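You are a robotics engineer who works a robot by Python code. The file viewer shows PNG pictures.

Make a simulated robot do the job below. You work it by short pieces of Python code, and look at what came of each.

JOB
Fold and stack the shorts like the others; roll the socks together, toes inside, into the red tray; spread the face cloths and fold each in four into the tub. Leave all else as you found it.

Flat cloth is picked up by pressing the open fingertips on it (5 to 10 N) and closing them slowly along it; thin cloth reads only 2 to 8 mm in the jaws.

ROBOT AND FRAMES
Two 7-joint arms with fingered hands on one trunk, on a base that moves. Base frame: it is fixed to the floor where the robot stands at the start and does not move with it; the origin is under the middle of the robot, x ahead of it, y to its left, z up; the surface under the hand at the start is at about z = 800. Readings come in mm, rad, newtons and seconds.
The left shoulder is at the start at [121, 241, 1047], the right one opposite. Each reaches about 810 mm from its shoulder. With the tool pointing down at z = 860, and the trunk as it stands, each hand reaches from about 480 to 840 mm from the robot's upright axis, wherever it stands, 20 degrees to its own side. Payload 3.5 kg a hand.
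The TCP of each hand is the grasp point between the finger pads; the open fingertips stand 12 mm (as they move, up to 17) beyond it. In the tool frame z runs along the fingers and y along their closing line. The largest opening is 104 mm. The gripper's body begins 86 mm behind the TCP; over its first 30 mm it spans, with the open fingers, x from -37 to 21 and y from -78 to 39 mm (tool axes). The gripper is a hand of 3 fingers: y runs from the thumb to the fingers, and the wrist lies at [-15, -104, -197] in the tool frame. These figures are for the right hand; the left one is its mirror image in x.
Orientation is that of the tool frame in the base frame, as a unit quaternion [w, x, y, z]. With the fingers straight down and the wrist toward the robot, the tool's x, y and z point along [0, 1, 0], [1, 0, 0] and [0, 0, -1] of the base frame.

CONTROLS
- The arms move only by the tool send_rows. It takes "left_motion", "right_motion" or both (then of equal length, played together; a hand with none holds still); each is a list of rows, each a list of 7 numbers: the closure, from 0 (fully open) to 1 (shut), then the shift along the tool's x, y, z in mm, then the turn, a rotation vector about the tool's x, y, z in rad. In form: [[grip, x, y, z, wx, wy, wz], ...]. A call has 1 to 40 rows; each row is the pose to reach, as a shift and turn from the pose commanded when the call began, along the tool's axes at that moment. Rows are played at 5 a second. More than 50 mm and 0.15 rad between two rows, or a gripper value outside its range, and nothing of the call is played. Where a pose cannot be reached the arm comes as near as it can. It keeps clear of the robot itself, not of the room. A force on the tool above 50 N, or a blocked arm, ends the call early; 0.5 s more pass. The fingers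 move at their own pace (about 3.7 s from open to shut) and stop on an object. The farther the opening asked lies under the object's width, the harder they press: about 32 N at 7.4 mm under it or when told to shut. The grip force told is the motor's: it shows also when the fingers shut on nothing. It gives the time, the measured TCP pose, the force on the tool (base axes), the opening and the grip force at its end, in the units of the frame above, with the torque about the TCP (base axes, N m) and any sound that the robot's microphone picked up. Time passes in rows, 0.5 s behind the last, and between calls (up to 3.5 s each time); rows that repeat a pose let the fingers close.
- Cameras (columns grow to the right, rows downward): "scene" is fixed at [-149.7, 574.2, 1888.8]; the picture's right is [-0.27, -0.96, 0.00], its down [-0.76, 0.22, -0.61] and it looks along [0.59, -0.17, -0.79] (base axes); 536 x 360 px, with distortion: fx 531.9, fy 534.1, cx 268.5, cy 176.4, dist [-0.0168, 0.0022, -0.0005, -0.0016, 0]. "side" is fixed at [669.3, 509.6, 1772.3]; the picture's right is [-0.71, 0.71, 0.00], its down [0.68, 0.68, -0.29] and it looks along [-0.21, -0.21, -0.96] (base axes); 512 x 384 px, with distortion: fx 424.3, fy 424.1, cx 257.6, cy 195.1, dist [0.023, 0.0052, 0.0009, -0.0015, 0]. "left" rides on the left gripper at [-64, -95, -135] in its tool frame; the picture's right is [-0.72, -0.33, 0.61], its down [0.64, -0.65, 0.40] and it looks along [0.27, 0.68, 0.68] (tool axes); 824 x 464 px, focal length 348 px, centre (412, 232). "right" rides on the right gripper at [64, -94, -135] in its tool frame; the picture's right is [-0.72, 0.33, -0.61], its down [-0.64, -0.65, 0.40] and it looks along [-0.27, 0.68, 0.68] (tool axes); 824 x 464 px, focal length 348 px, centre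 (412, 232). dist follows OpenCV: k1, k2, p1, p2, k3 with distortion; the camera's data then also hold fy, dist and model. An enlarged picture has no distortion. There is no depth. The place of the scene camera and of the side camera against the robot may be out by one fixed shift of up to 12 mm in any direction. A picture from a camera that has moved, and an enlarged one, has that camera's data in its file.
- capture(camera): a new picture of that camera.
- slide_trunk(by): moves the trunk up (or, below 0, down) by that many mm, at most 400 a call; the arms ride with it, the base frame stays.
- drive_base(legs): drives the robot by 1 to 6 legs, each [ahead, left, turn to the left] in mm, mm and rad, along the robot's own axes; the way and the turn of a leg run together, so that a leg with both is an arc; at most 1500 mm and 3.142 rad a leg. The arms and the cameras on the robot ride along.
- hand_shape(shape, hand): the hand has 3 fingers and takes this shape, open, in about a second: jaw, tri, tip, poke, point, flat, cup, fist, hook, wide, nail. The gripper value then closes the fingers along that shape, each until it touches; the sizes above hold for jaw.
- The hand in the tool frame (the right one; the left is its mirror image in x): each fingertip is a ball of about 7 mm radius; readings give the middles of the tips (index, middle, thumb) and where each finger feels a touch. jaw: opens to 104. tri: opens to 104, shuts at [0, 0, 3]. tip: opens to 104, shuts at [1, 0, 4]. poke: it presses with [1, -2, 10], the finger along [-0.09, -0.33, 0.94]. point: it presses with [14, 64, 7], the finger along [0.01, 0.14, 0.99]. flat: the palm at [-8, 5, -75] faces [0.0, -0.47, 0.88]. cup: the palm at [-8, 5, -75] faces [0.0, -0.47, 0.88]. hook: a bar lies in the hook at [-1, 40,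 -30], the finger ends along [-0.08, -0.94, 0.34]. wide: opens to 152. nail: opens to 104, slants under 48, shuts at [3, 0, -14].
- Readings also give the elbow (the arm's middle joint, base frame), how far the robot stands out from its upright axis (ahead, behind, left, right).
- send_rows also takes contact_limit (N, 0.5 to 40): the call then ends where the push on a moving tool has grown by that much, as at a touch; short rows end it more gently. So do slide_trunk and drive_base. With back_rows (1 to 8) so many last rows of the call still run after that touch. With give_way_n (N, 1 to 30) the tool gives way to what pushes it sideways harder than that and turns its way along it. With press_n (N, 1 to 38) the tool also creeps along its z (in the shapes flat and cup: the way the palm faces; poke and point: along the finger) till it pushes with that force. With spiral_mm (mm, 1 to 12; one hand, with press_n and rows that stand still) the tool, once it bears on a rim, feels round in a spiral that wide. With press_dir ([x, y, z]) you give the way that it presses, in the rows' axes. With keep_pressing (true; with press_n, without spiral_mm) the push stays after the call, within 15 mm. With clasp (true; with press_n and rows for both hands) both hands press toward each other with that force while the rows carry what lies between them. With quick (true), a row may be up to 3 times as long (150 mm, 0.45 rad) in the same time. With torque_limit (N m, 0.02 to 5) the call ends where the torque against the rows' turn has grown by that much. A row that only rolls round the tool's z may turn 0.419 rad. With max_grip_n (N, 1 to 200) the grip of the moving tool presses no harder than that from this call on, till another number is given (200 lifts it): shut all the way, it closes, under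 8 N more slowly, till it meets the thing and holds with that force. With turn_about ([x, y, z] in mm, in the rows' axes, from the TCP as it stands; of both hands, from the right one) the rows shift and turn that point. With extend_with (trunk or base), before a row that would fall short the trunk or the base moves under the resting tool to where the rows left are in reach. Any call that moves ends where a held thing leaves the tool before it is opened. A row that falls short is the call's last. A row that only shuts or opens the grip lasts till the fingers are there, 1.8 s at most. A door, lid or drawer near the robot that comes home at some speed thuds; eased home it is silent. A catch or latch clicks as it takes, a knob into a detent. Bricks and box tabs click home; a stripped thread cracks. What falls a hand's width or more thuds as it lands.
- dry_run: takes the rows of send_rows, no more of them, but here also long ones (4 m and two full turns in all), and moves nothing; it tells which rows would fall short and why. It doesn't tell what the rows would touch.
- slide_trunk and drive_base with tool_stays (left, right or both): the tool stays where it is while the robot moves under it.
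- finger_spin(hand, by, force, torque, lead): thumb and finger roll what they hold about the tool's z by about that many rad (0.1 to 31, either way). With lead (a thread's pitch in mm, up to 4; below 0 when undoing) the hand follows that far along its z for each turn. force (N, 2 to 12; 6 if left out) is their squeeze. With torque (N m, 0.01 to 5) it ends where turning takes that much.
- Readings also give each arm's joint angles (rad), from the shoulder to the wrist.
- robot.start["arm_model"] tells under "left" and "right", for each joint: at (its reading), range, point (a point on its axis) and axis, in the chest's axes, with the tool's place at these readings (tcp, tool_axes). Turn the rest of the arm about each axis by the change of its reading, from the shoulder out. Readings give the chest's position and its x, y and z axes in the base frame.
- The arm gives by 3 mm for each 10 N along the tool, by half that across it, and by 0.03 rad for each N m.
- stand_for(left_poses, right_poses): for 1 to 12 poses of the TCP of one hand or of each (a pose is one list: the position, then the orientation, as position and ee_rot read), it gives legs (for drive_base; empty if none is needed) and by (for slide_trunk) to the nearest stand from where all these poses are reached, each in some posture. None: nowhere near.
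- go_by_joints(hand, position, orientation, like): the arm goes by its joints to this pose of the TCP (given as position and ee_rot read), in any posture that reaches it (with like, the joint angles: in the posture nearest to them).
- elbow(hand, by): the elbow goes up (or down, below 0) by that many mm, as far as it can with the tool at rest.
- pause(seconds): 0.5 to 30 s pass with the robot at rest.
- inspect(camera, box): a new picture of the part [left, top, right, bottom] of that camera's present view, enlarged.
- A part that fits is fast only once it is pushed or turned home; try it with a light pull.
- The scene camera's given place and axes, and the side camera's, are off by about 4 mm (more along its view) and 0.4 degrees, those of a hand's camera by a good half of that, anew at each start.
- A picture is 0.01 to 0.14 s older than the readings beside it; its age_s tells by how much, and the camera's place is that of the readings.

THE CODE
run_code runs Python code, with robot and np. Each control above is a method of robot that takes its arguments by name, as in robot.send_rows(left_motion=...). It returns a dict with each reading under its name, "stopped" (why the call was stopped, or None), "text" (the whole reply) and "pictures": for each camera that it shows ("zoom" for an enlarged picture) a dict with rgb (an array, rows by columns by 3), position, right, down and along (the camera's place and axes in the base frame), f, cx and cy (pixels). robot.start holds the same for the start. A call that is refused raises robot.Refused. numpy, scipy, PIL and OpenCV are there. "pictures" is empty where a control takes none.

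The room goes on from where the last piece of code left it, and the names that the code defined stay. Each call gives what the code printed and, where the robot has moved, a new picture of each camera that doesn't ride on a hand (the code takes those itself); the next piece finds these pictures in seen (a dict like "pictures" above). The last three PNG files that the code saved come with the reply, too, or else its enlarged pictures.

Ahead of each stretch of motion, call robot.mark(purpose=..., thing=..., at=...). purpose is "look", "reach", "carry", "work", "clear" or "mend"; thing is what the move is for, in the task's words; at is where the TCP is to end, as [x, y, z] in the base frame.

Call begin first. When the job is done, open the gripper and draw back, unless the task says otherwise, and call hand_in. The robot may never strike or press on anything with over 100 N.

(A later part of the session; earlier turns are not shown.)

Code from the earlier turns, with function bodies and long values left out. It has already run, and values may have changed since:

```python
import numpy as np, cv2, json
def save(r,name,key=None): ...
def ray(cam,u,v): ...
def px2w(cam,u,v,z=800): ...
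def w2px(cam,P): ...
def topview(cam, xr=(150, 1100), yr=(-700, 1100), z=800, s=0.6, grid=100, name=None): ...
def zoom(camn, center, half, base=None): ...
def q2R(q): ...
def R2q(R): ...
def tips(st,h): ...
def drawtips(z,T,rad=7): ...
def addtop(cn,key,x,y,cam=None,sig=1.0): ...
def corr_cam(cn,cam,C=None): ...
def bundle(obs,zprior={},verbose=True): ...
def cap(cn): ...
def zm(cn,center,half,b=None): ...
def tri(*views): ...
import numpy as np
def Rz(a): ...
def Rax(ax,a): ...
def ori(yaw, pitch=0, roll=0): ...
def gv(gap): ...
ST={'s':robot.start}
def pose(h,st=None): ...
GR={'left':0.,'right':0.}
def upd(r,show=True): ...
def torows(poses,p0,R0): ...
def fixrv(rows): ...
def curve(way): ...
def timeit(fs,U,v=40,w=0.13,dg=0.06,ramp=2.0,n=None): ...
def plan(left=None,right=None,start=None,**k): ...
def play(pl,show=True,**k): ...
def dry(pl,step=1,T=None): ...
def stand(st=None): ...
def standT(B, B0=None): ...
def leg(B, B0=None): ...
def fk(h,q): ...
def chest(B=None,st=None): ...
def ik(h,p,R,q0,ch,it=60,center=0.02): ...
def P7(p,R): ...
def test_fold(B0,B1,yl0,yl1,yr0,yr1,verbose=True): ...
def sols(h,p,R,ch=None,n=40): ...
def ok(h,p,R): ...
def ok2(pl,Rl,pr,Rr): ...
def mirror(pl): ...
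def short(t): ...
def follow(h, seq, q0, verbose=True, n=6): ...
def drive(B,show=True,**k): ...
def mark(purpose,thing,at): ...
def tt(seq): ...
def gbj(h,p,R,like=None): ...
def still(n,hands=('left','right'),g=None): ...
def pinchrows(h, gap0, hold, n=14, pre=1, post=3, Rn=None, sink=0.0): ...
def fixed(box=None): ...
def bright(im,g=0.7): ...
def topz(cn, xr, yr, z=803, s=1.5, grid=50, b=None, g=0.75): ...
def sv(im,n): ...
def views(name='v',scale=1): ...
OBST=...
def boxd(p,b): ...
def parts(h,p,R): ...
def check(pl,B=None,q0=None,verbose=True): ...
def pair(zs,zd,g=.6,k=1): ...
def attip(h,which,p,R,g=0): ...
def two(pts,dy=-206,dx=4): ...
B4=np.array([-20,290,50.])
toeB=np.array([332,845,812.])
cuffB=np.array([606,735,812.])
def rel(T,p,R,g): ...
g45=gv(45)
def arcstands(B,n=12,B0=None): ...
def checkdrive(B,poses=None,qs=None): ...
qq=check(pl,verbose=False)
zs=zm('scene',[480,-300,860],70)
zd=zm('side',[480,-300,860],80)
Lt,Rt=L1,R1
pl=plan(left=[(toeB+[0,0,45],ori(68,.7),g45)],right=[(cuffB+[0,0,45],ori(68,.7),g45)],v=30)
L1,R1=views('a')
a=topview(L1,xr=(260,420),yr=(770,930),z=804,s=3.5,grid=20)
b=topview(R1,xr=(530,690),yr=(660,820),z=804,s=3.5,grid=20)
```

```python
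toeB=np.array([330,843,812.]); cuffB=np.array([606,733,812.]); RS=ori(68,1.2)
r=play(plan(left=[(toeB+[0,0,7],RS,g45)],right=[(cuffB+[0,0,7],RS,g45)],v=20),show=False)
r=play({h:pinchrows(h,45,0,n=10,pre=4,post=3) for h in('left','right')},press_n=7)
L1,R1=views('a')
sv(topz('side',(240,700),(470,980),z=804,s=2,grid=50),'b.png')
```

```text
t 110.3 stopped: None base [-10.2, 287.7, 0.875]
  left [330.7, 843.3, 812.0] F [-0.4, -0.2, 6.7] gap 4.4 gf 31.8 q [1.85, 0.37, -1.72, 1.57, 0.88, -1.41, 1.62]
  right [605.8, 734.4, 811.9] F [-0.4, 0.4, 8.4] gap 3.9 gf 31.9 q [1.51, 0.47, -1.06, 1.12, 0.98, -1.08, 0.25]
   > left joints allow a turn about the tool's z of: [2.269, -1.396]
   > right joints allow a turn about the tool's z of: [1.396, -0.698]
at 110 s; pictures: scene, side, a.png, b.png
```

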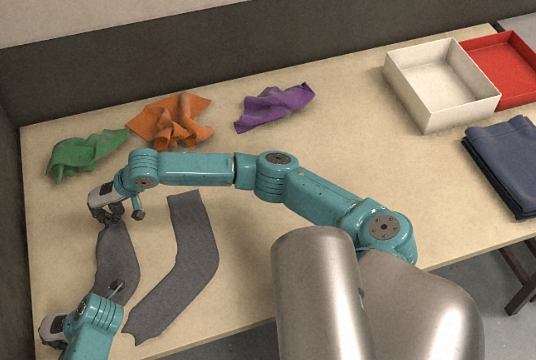

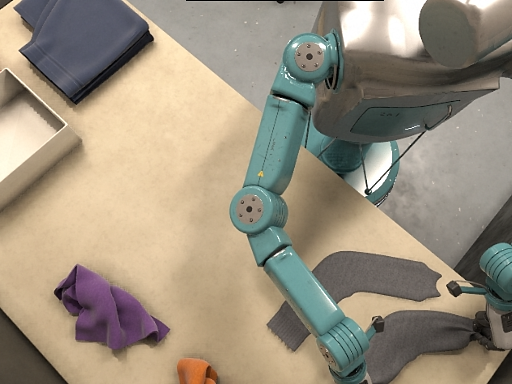

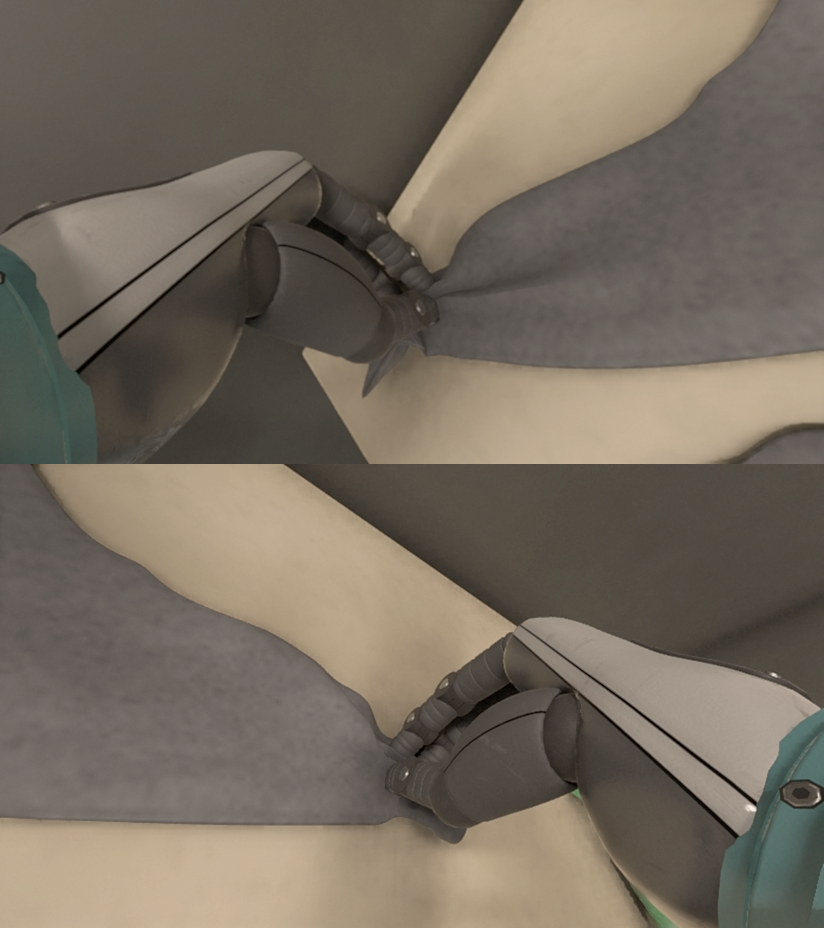

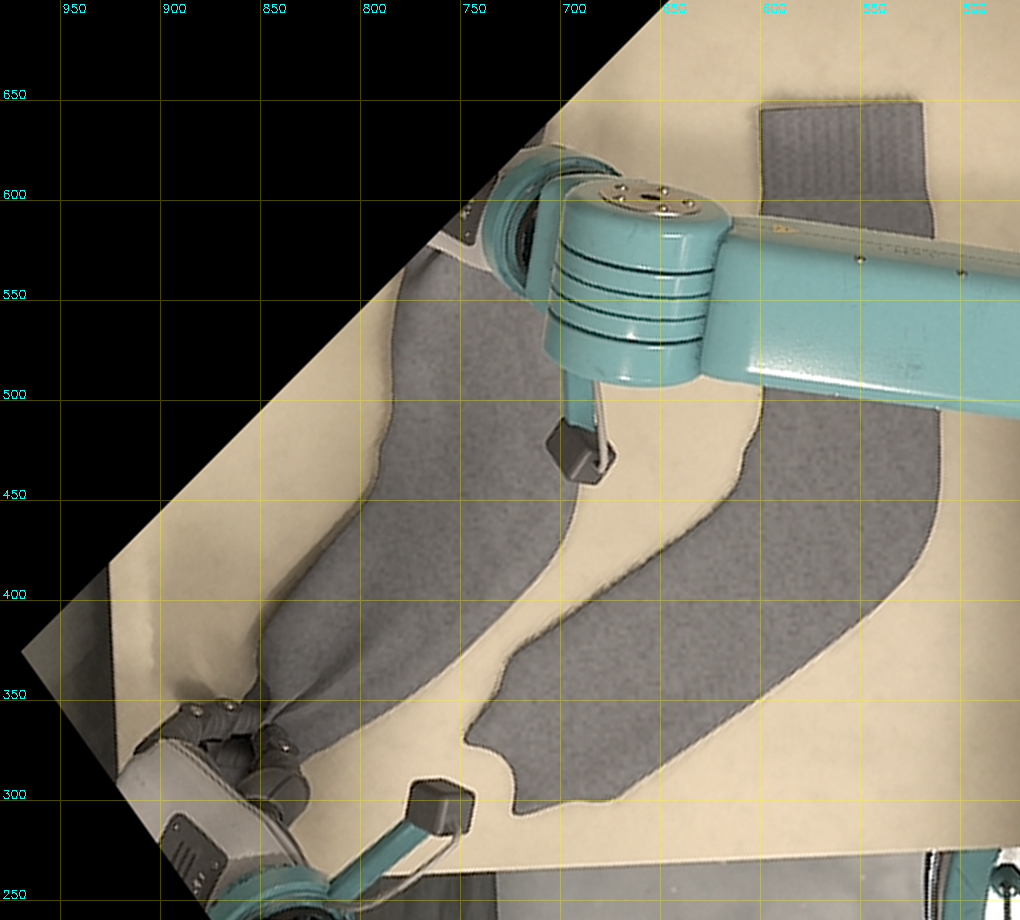

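```python
toeA=np.array([340,688,812.]); cuffA=np.array([607,558,812.]); nrm=np.array([-0.437,-0.9,0]); RS2=ori(64,1.2)
mark('carry','socks (one onto the other)',toeA)
pl=plan(left=[(toeB+[0,-3,60],RS,1),(toeB+[3,-60,125],RS,1),(toeA+nrm*45+[0,0,125],RS2,1)],
        right=[(cuffB+[0,-3,60],RS,1),(cuffB+[0,-66,125],RS,1),(cuffA+nrm*45+[0,0,125],RS2,1)],v=30)
check(pl); print(short(dry(pl)))
r=play(pl)
L1,R1=views('a')
zs=zm('scene',[460,600,860],80); zd=zm('side',[460,600,860],100); sv(pair(zs,zd,k=1.4),'b.png')
```

```text
left clearance (57, 'elbow', 'leftwall', 0) joint margin (np.float64(0.16), 6, 12) ikerr 0 q_end [ 2.09  0.11 -1.51  1.88  1.21 -1.85  1.93]
right clearance (75, 'palm', 'table', 0) joint margin (np.float64(0.54), 4, 12) ikerr 0 q_end [ 1.49  1.16 -0.84  1.98  1.27 -1.4   0.49]
every row is in reach
t 113.6 stopped: None base [-10.2, 287.7, 0.875]
  left [320.3, 648.4, 933.7] F [-0.3, 0.6, -0.4] gap 1.6 gf 31.5 q [2.2, 0.11, -1.61, 1.88, 1.3, -1.74, 1.97]
  right [587.1, 516.9, 932.8] F [-0.3, 0.0, 0.0] gap 3.9 gf 32.2 q [1.49, 1.16, -0.84, 1.98, 1.27, -1.41, 0.49]
   > left joints allow a turn about the tool's z of: [4.014, -1.745]
   > right joints allow a turn about the tool's z of: [2.793, -2.967]
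at 114 s; pictures: scene, side, a.png, b.png
```

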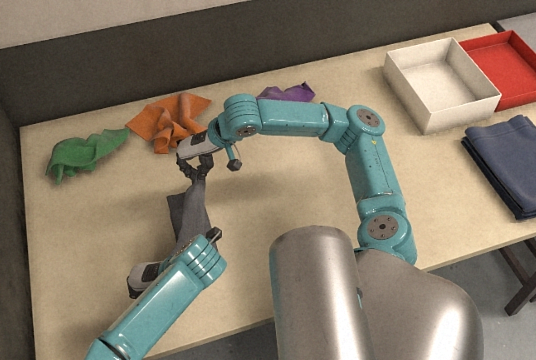

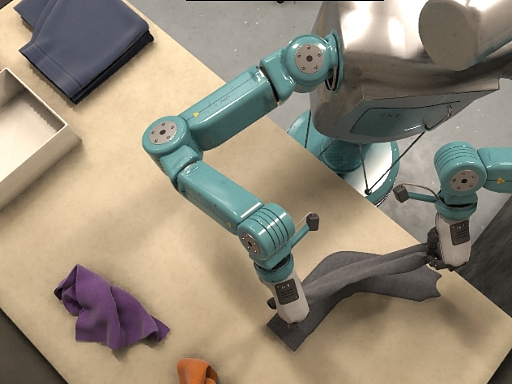

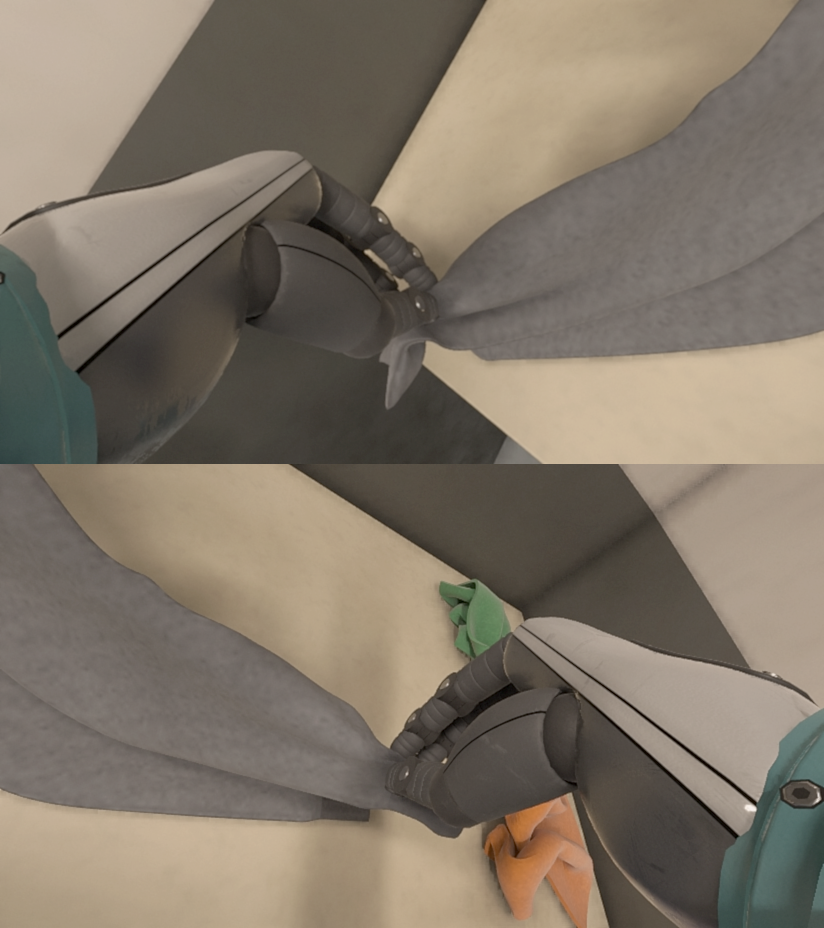

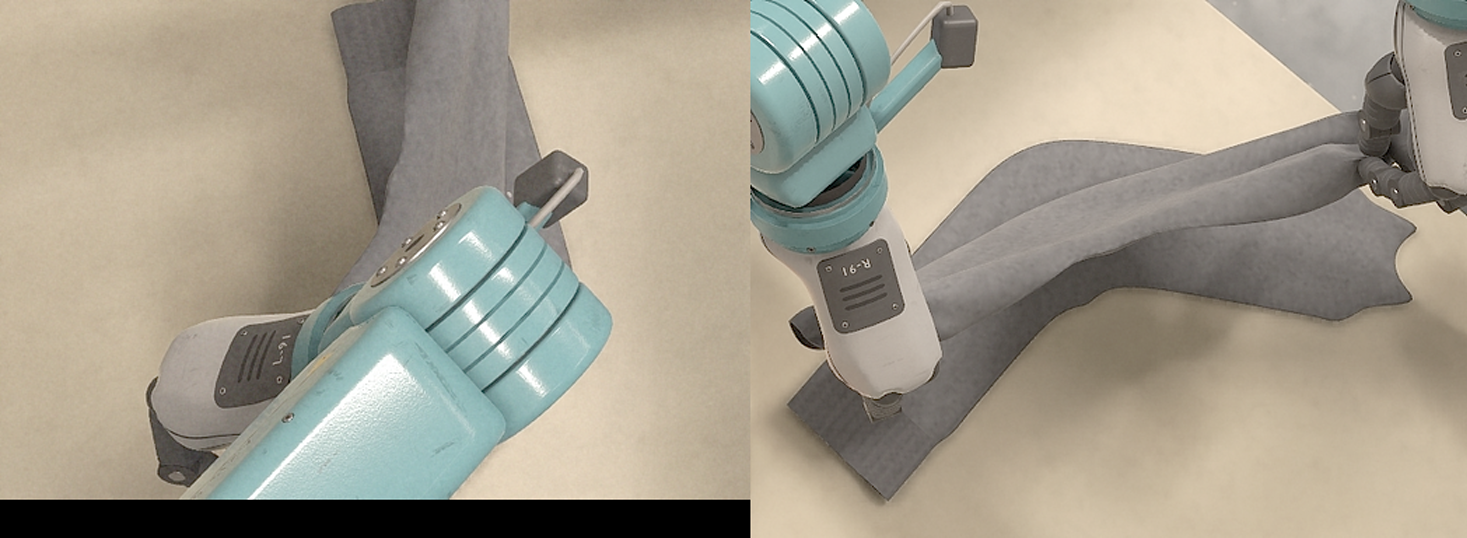

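```python
eD=np.array([(950,252),(1000,218),(1050,194),(1100,178),(1160,165),(1230,148)],float); eD[:,0]-=750.4; eD/=1.4
imR=bright(R1['rgb']).copy(); imL=bright(L1['rgb']).copy()
for z,col in[(830,(255,0,0)),(850,(0,255,0)),(870,(0,0,255)),(890,(255,255,0))]:
    Pw=px2w(zd,eD[:,0],eD[:,1],z); print(z,[round(float((p-toeA)@nrm)) for p in Pw])
    for im,c in((imR,R1),(imL,L1)):
        for u in w2px(c,Pw): cv2.circle(im,(int(u[0]),int(u[1])),3,col,-1)
sv(np.vstack([imL,imR]),'a.png')
```

```text
830 [69, 78, 82, 81, 76, 72]
850 [68, 77, 80, 79, 75, 71]
870 [67, 76, 79, 78, 74, 70]
890 [66, 75, 78, 77, 73, 69]
at 114 s; pictures: a.png
```

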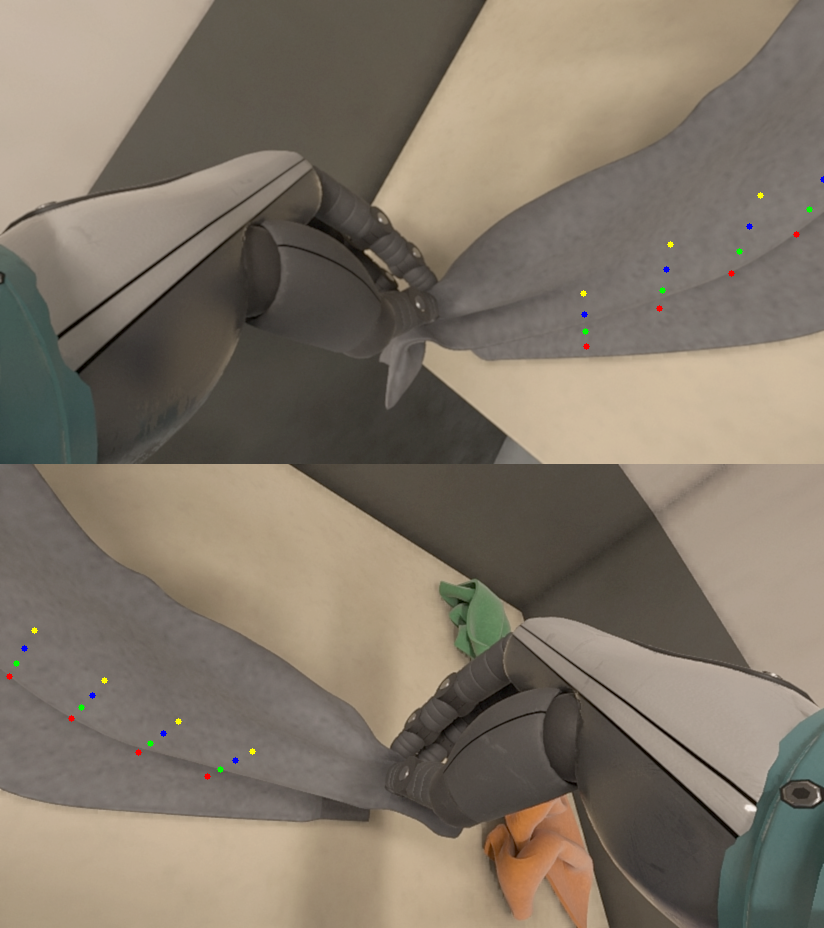

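```python
def both(lst,g=1):
    return dict(left=[(toeA+nrm*o+[0,0,z-812],RS2,g) for o,z in lst],right=[(cuffA+nrm*o+[0,0,z-812],RS2,g) for o,z in lst])
pl=plan(**both([(70,926),(74,908),(36,880),(12,850),(0,819)]),v=16); print(len(pl['left']),short(dry(pl)))
r=play(pl)
zs=zm('scene',[460,600,820],80); zd=zm('side',[460,600,820],100); sv(pair(zs,zd,k=1.4),'b.png')
pl={h:[(pose(h)[0],pose(h)[1],g) for g in [1,1]+list(np.linspace(0.93,gv(58),10))] for h in('left','right')}
mark('clear','socks',toeA+[0,0,50])
r=play(pl,press_n=3)
L1,R1=views('a')
sv(topz('side',(240,700),(470,980),z=806,s=2,grid=50),'c.png')
```

```text
13 every row is in reach
t 116.6 stopped: None base [-10.1, 287.7, 0.875]
  left [340.6, 689.0, 819.1] F [-0.1, -0.1, 0.2] gap 1.4 gf 32.3 q [1.99, 0.12, -1.83, 1.81, 1.02, -1.55, 1.99]
  right [607.6, 559.7, 819.0] F [0.0, -0.1, 0.5] gap 3.9 gf 32.1 q [1.27, 1.05, -0.94, 1.84, 1.04, -1.14, 0.48]
   > left joints allow a turn about the tool's z of: [3.491, -1.745]
   > right joints allow a turn about the tool's z of: [3.142, -2.094]
t 121.8 stopped: None base [-10.1, 287.7, 0.875]
  left [340.4, 688.9, 815.0] F [-0.1, 0.1, 2.3] gap 59.3 gf 0.2 q [1.98, 0.12, -1.83, 1.8, 1.02, -1.55, 1.99]
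  right [607.5, 559.5, 815.1] F [0.1, 0.7, 4.4] gap 61.4 gf 0.1 q [1.26, 1.05, -0.94, 1.83, 1.03, -1.14, 0.48]
   > left joints allow a turn about the tool's z of: [3.316, -1.745]
   > right joints allow a turn about the tool's z of: [3.142, -2.094]
at 122 s; pictures: scene, side, b.png, a.png, c.png
```

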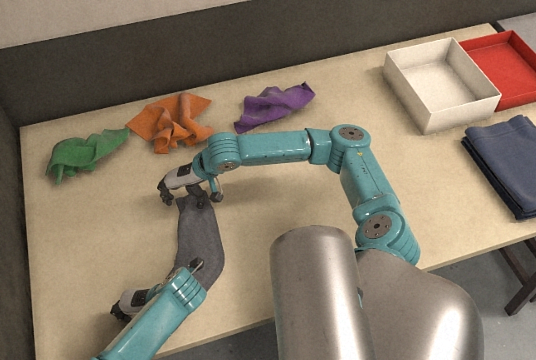

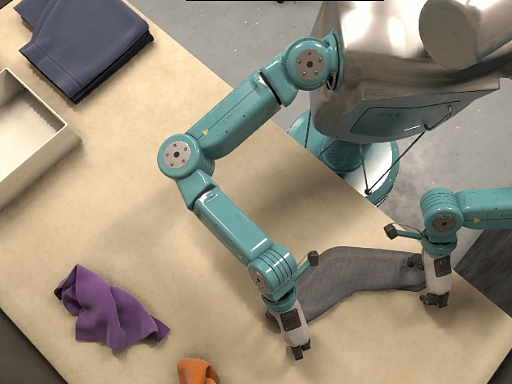

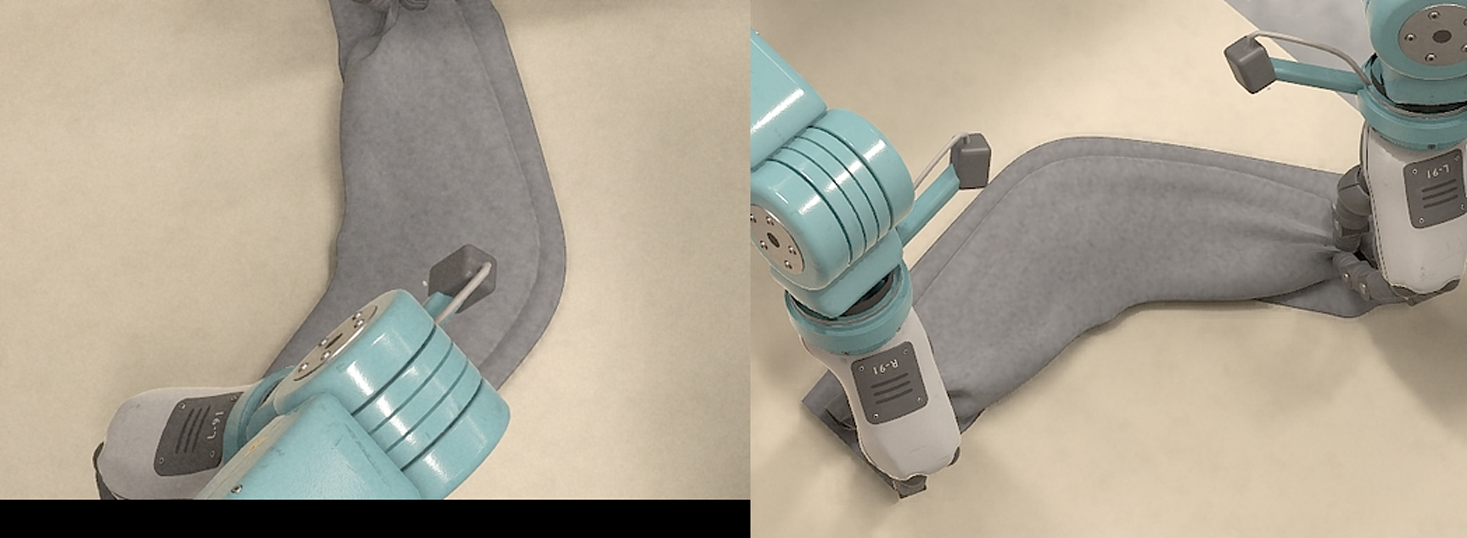

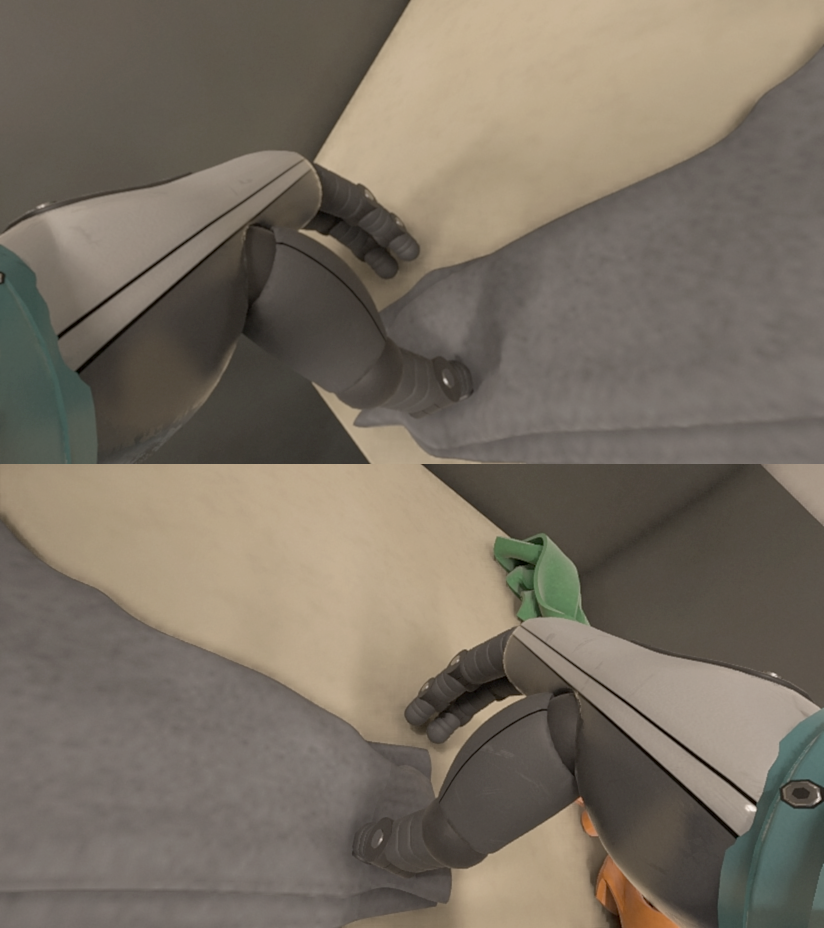

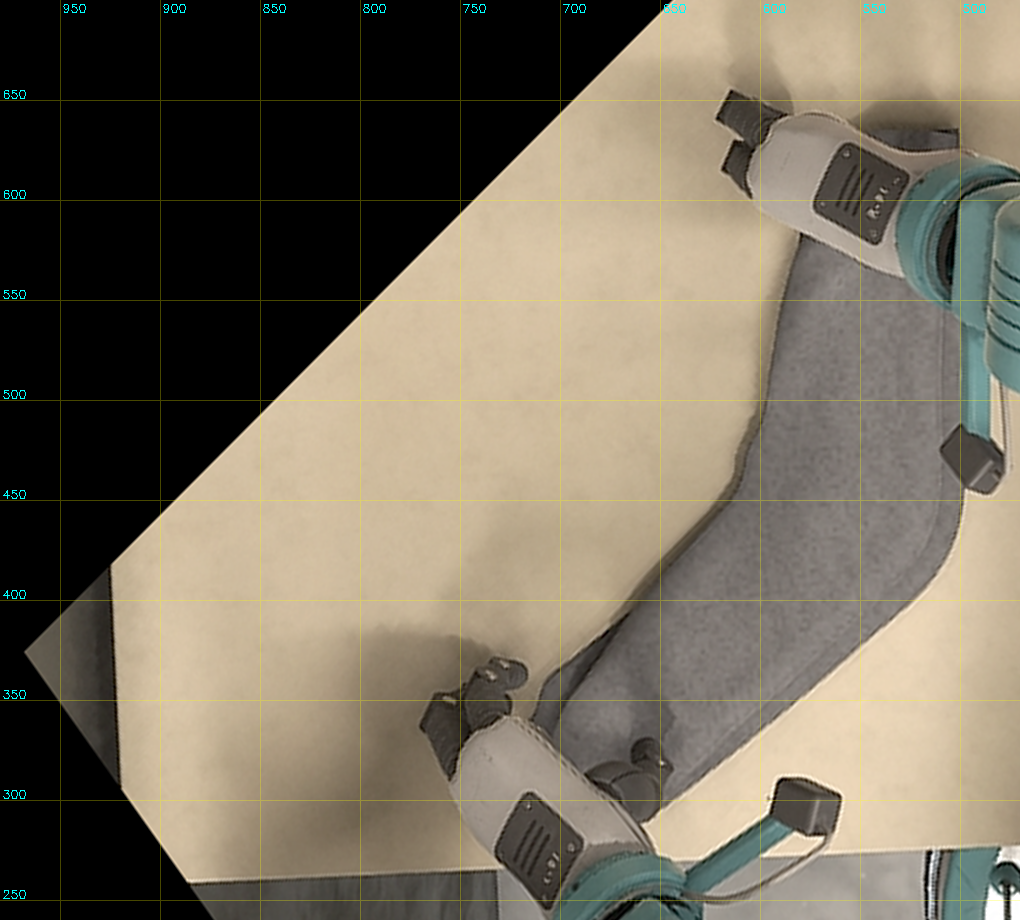

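```python
GR['left']=GR['right']=gv(60)
pl=plan(left=[([338,690,850],ori(55),gv(58)),([325,688,868],ori(0),gv(54)),([322,688,858],ori(-54,6),gv(50))],
        right=[([608,556,860],ori(66),gv(60)),([615,470,915],ori(85),gv(60)),([625,370,930],ori(100),gv(60))],v=35,w=0.14)
print(len(pl['left'])); check(pl); print(short(dry(pl)))
mark('reach','socks (toes)',[322,688,815])
r=play(pl)
L1,R1=views('a')
sv(topz('side',(240,700),(450,860),z=808,s=2,grid=50),'b.png')
sv(topview(dict(L1,rgb=bright(L1['rgb'])),xr=(260,460),yr=(560,760),z=808,s=4,grid=20),'c.png')
```

```text
17
left clearance (41, 'elbow', 'leftwall', 11) joint margin (np.float64(0.47), 6, 0) ikerr 0 q_end [ 1.8   0.45 -1.52  1.5   2.09 -1.09 -0.91]
right clearance (80, 'palm', 'table', 0) joint margin (np.float64(0.68), 4, 0) ikerr 0 q_end [ 1.28  1.58 -0.75  1.75  2.03 -1.31 -0.7 ]
every row is in reach
t 125.6 stopped: None base [-10.2, 287.7, 0.875]
  left [322.6, 687.2, 856.6] F [0.1, 0.1, 0.2] gap 51.1 gf 0.1 q [1.78, 0.45, -1.5, 1.5, 2.07, -1.09, -0.9]
  right [625.2, 369.4, 927.8] F [0.3, 0.5, -0.3] gap 61.2 gf 0.0 q [1.24, 1.59, -0.72, 1.75, 2.03, -1.3, -0.7]
   > left joints allow a turn about the tool's z of: [2.094, -3.665]
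   > right joints allow a turn about the tool's z of: [1.92, -1.047]
at 126 s; pictures: scene, side, a.png, b.png, c.png
```

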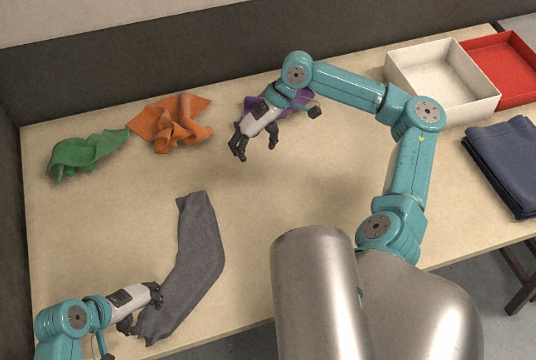

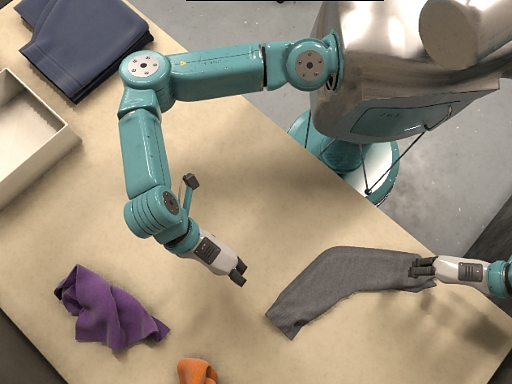

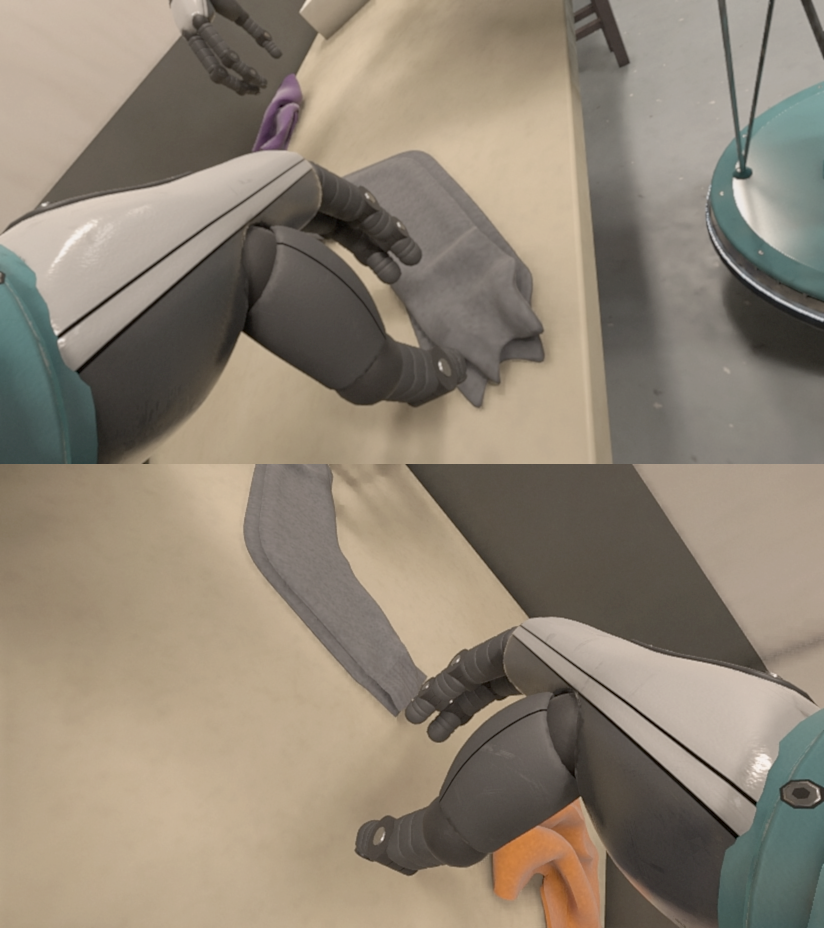

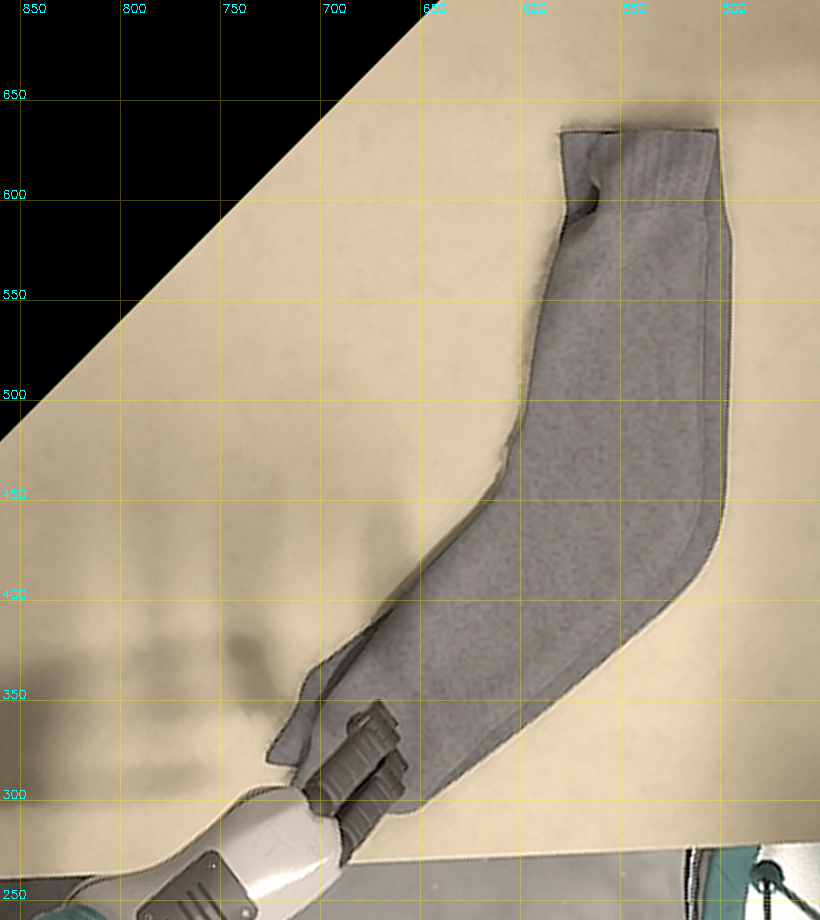

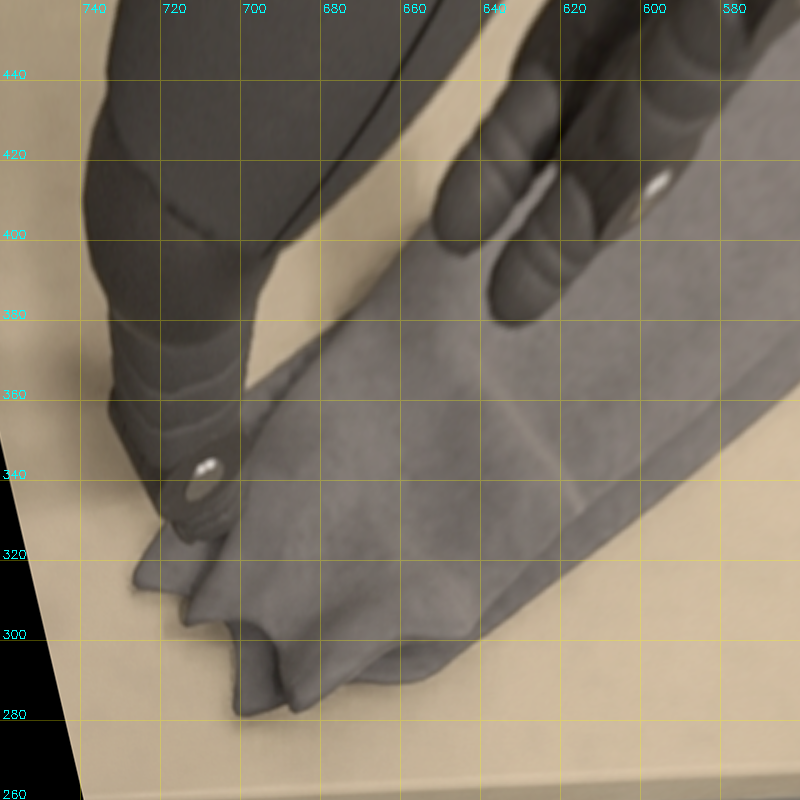

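```python
def dvec(yaw): return np.array([np.cos(np.radians(yaw)),np.sin(np.radians(yaw)),0])
yw=-50; d=dvec(yw); th=np.array([303,704,0.]); 
p0=th+d*32+[0,0,818]; p1=th+d*57+[0,0,814]
for pe in(-60,-75,-90):
    pl=plan(left=[(p0,ori(yw,2),gv(50)),(p1,ori(yw,2),1),(p1+d*8+[0,0,10],ori(yw,-30),1),(p1+d*32+[0,0,26],ori(yw,pe),1),(p1+d*70+[0,0,50],ori(yw,pe),gv(40))],dg=0.2)
    print(pe); check(pl); print(short(dry(pl)))
```

```text
-60
left clearance (48, 'elbow', 'leftwall', 0) joint margin (np.float64(0.03), 2, 11) ikerr 55 q_end [ 1.94 -0.37 -1.66  0.87  1.57 -1.83 -0.34]
left hand would fall short: row 13, 14, 15, 16 (row 13: joint 2 at its end (1 is at the shoulder); short by 6.0 mm and 0.087 rad; no clear posture reaches the last pose from here; it does with the base 0.0 mm ahead and -100.0 to t
-75
left clearance (41, 'palm', 'table', 14) joint margin (np.float64(0.03), 2, 11) ikerr 72 q_end [ 1.88 -0.37 -1.65  1.07  1.38 -1.98 -0.39]
left hand would fall short: row 13, 14, 15, 16, 17, 18 (row 13: joint 2 at its end (1 is at the shoulder); short by 2.0 mm and 0.052 rad; no clear posture reaches the last pose from here; it does with the base 0.0 mm ahead and -10
-90
left clearance (17, 'palm', 'table', 16) joint margin (np.float64(0.03), 2, 12) ikerr 102 q_end [ 1.95 -0.37 -1.84  1.13  1.47 -1.98 -0.37]
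left hand would fall short: row 14, 15, 16, 17, 18, 19, 20 (row 14: joint 2 at its end (1 is at the shoulder); short by 6.0 mm and 0.157 rad; no clear posture reaches the last pose from here; it does with the base 0.0 mm ahead and
at 126 s; pictures: scene, side
```

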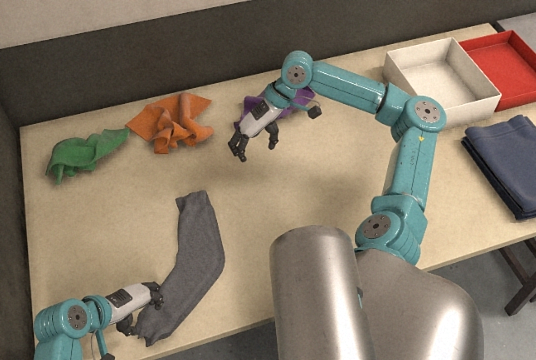

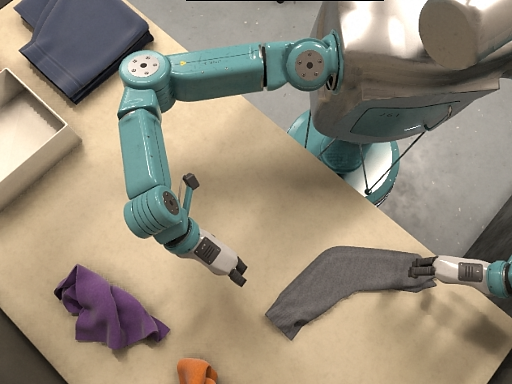

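```python
for B in[(20,250,25),(20,220,30),(0,200,30),(20,280,20),(-20,260,20)]:
    T=standT(B)
    for yw_,c in[(-50,np.array([345,655,0.])),(-5,np.array([380,610,0.]))]:
        d_=dvec(yw_)
        way=[(c+[0,0,860],ori(yw_,10),0.3),(c+[0,0,825],ori(yw_,40),0.3),(c+d_*10+[0,0,830],ori(yw_,-20),1),(c+d_*32+[0,0,845],ori(yw_,-80),1),(c+d_*70+[0,0,865],ori(yw_,-80),0.5)]
        way=[rel(T,*a) for a in way]
        pl=plan(left=way,dg=0.3,w=0.3,v=60); print(B,yw_,short(dry(pl))[:170])
        pl=plan(start={'left':(c+[0,0,860],ori(yw_,10),0.3)},left=[(c+[0,0,825],ori(yw_,40),0.3),(c+d_*10+[0,0,830],ori(yw_,-20),1),(c+d_*32+[0,0,845],ori(yw_,-80),1),(c+d_*70+[0,0,865],ori(yw_,-80),0.5)],dg=.3)
        pl['left']=[pl['left'][0]]*3+pl['left']; check(pl,B)
```

```text
(20, 250, 25) -50 every row is in reach
left clearance (41, 'palm', 'table', 23) joint margin (np.float64(0.03), 5, 7) ikerr 0 q_end [ 2.02  0.06 -1.98  1.32  1.75 -1.98 -0.13]
(20, 250, 25) -5 left hand would fall short: row 7, 15, 16, 17 (row 7: joint 4 at its end (1 is at the shoulder); short by 24.0 mm and 0.297 rad; no clear posture reaches the last pose fr
left clearance (41, 'palm', 'table', 23) joint margin (np.float64(0.03), 3, 24) ikerr 24 q_end [ 1.99 -0.16 -2.54  0.49  2.46 -1.98 -0.09]
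(20, 220, 30) -50 every row is in reach
left clearance (41, 'palm', 'table', 23) joint margin (np.float64(0.03), 6, 25) ikerr 0 q_end [ 2.   -0.03 -1.98  1.17  1.68 -1.98 -0.28]
(20, 220, 30) -5 left hand would fall short: row 15, 16, 17 (row 15: joint 3, 6 at its end (1 is at the shoulder); short by 19.0 mm and 0.105 rad; no clear posture reaches the last pose f
left clearance (41, 'palm', 'table', 23) joint margin (np.float64(0.03), 3, 23) ikerr 42 q_end [ 1.96 -0.23 -2.54  0.41  2.41 -1.98 -0.17]
(0, 200, 30) -50 every row is in reach
left clearance (41, 'palm', 'table', 23) joint margin (np.float64(0.04), 6, 26) ikerr 0 q_end [ 1.98 -0.07 -2.    1.01  1.63 -1.97 -0.41]
(0, 200, 30) -5 left hand would fall short: row 14, 15, 16, 17 (row 14: joint 6 at its end (1 is at the shoulder); short by 5.0 mm and 0.175 rad; no clear posture reaches the last pose f
left clearance (41, 'palm', 'table', 23) joint margin (np.float64(0.03), 6, 22) ikerr 38 q_end [ 1.85 -0.31 -2.07  0.06  1.93 -1.98 -0.3 ]
(20, 280, 20) -50 every row is in reach
left clearance (21, 'elbow', 'leftwall', 0) joint margin (np.float64(0.03), 5, 7) ikerr 0 q_end [ 2.03  0.14 -1.97  1.44  1.81 -1.98  0.01]
(20, 280, 20) -5 left hand would fall short: row 6, 7, 8, 9, 10, 18 (row 6: joint 4 at its end (1 is at the shoulder); short by 7.0 mm and 0.157 rad; the last pose is in reach with the tr
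left clearance (16, 'elbow', 'leftwall', 0) joint margin (np.float64(0.03), 3, 25) ikerr 35 q_end [ 2.01 -0.1  -2.54  0.57  2.51 -1.98 -0.02]
(-20, 260, 20) -50 every row is in reach
left clearance (37, 'elbow', 'leftwall', 0) joint margin (np.float64(0.03), 5, 7) ikerr 0 q_end [ 2.01  0.07 -2.01  1.2   1.75 -1.98 -0.19]
(-20, 260, 20) -5 left hand would fall short: row 16, 17, 18 (row 16: joint 3, 6 at its end (1 is at the shoulder); short by 16.0 mm and 0.052 rad; no clear posture reaches the last pose f
left clearance (36, 'elbow', 'leftwall', 4) joint margin (np.float64(0.03), 3, 23) ikerr 34 q_end [ 1.97 -0.1  -2.54  0.45  2.46 -1.98 -0.09]
at 126 s; pictures: scene, side
```

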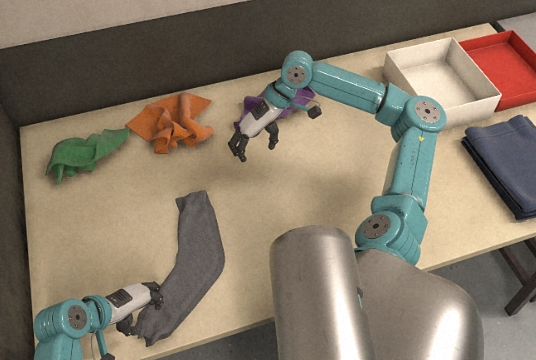

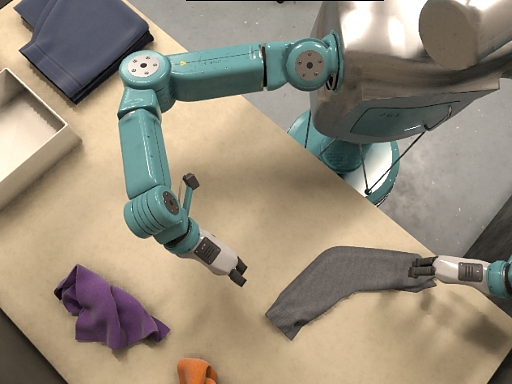

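```python
r=drive([20,228,28],tool_stays='both')
r=play(plan(left=[(p0+[0,0,6],ori(yw,1),gv(50))],v=20),show=False)
r=play({'left':pinchrows('left',50,1,n=11,pre=4,post=3)},press_n=6)
L1,R1=views('a')
sv(topz('side',(240,700),(450,860),z=808,s=2,grid=50),'b.png')
```

```text
t 129.6 stopped: None base [18.0, 228.3, 0.489]
  left [323.7, 686.2, 856.5] F [0.7, 0.0, -0.7] gap 50.8 gf 0.0 q [1.7, 1.27, -1.42, 1.87, 2.13, -1.12, -0.98]
  right [624.3, 367.4, 928.4] F [0.4, -0.6, -0.1] gap 61.2 gf 0.0 q [1.6, 0.63, -0.89, 1.46, 1.61, -1.49, -0.49]
t 134.9 stopped: None base [18.0, 228.3, 0.489]
  left [339.9, 660.3, 813.6] F [-1.1, 1.0, 7.5] gap 6.9 gf 32.0 q [1.65, 1.19, -1.47, 1.94, 1.91, -1.0, -0.75]
  right [624.0, 367.0, 928.6] F [0.4, -0.1, 0.1] gap 61.2 gf 0.0 q [1.6, 0.63, -0.89, 1.46, 1.61, -1.49, -0.49]
   > left joints allow a turn about the tool's z of: [2.793, -2.967]
at 135 s; pictures: scene, side, a.png, b.png
```

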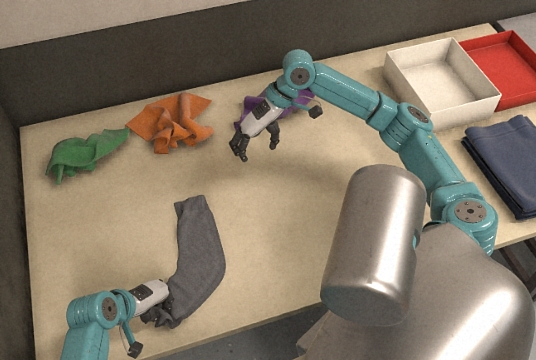

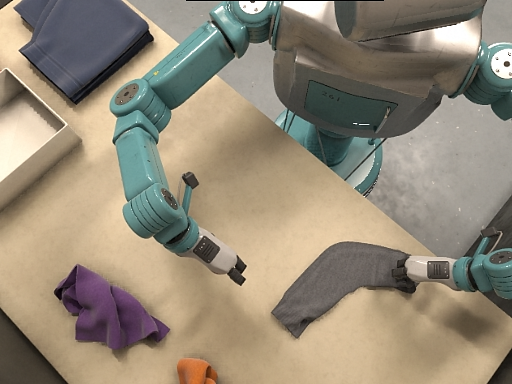

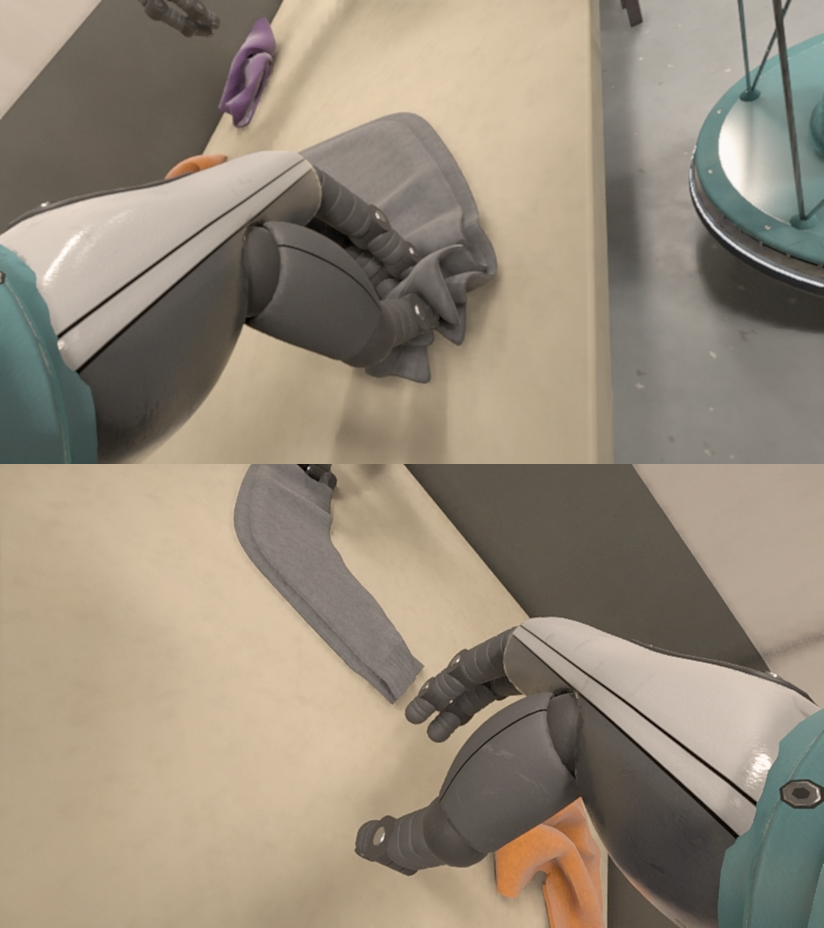

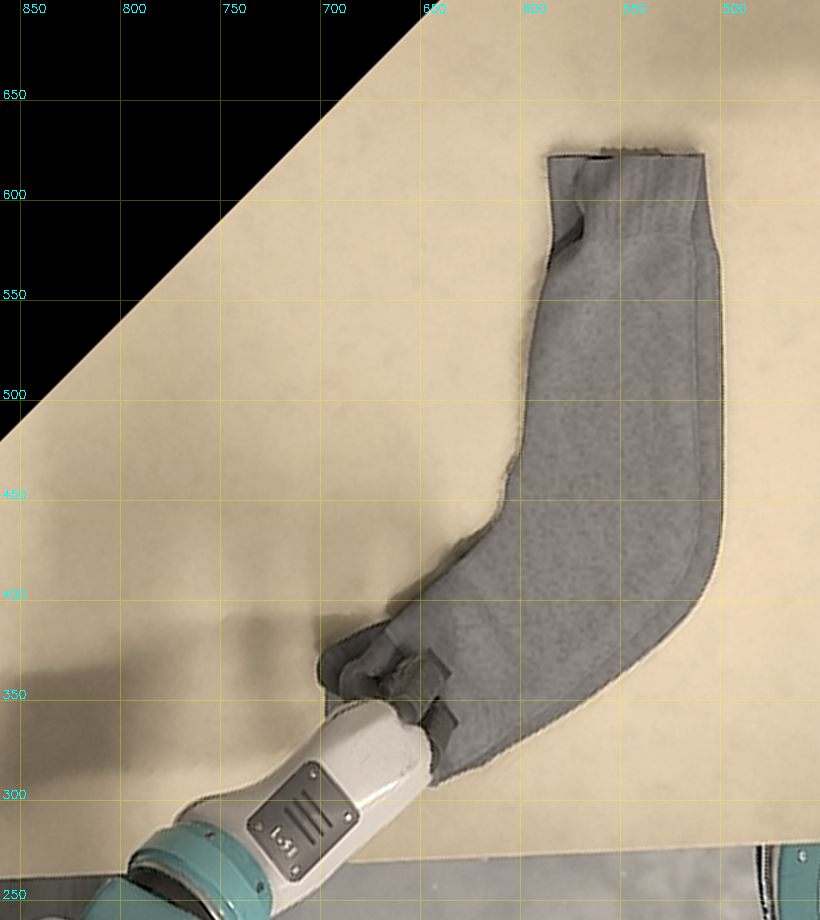

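```python
def zh(h,box,g=.6): 
    z=corr_cam(h,robot.inspect(camera=h,box=box)['pictures']['zoom']); return z
zl=zh('left',[320,200,600,400]); im0=bright(zl['rgb'],.6)
mark('work','socks (roll from the toes)',[365,630,842])
p1=pose('left')[0]; p1[2]=814
pl=plan(left=[(p1+d*4+[0,0,14],ori(yw,-25),1),(p1+d*18+[0,0,26],ori(yw,-55),1),(p1+d*36+[0,0,28],ori(yw,-80),1)],v=15,w=0.12)
check(pl); print(short(dry(pl)))
r=play(pl)
zl=zh('left',[300,180,640,400]); sv(np.vstack([im0,bright(zl['rgb'],.6)]),'a.png')
zs=zm('scene',[360,630,830],45); zd=zm('side',[360,630,830],45); sv(pair(zs,zd,k=1.4),'b.png')
```

```text
left clearance (35, 'palm', 'table', 13) joint margin (np.float64(0.03), 6, 12) ikerr 0 q_end [ 1.94  0.17 -1.94  1.4   1.6  -1.98 -0.18]
every row is in reach
t 138.4 stopped: None base [18.0, 228.3, 0.489]
  left [363.2, 632.0, 841.6] F [-2.1, -2.9, 7.9] gap 2.3 gf 31.9 q [2.02, 0.13, -2.07, 1.4, 1.7, -1.87, -0.18]
  right [623.9, 366.9, 928.6] F [0.1, 0.2, -0.2] gap 61.2 gf 0.1 q [1.6, 0.63, -0.89, 1.46, 1.61, -1.49, -0.49]
   > left joints allow a turn about the tool's z of: [0.873, -1.745]
at 139 s; pictures: scene, side, a.png, b.png
```

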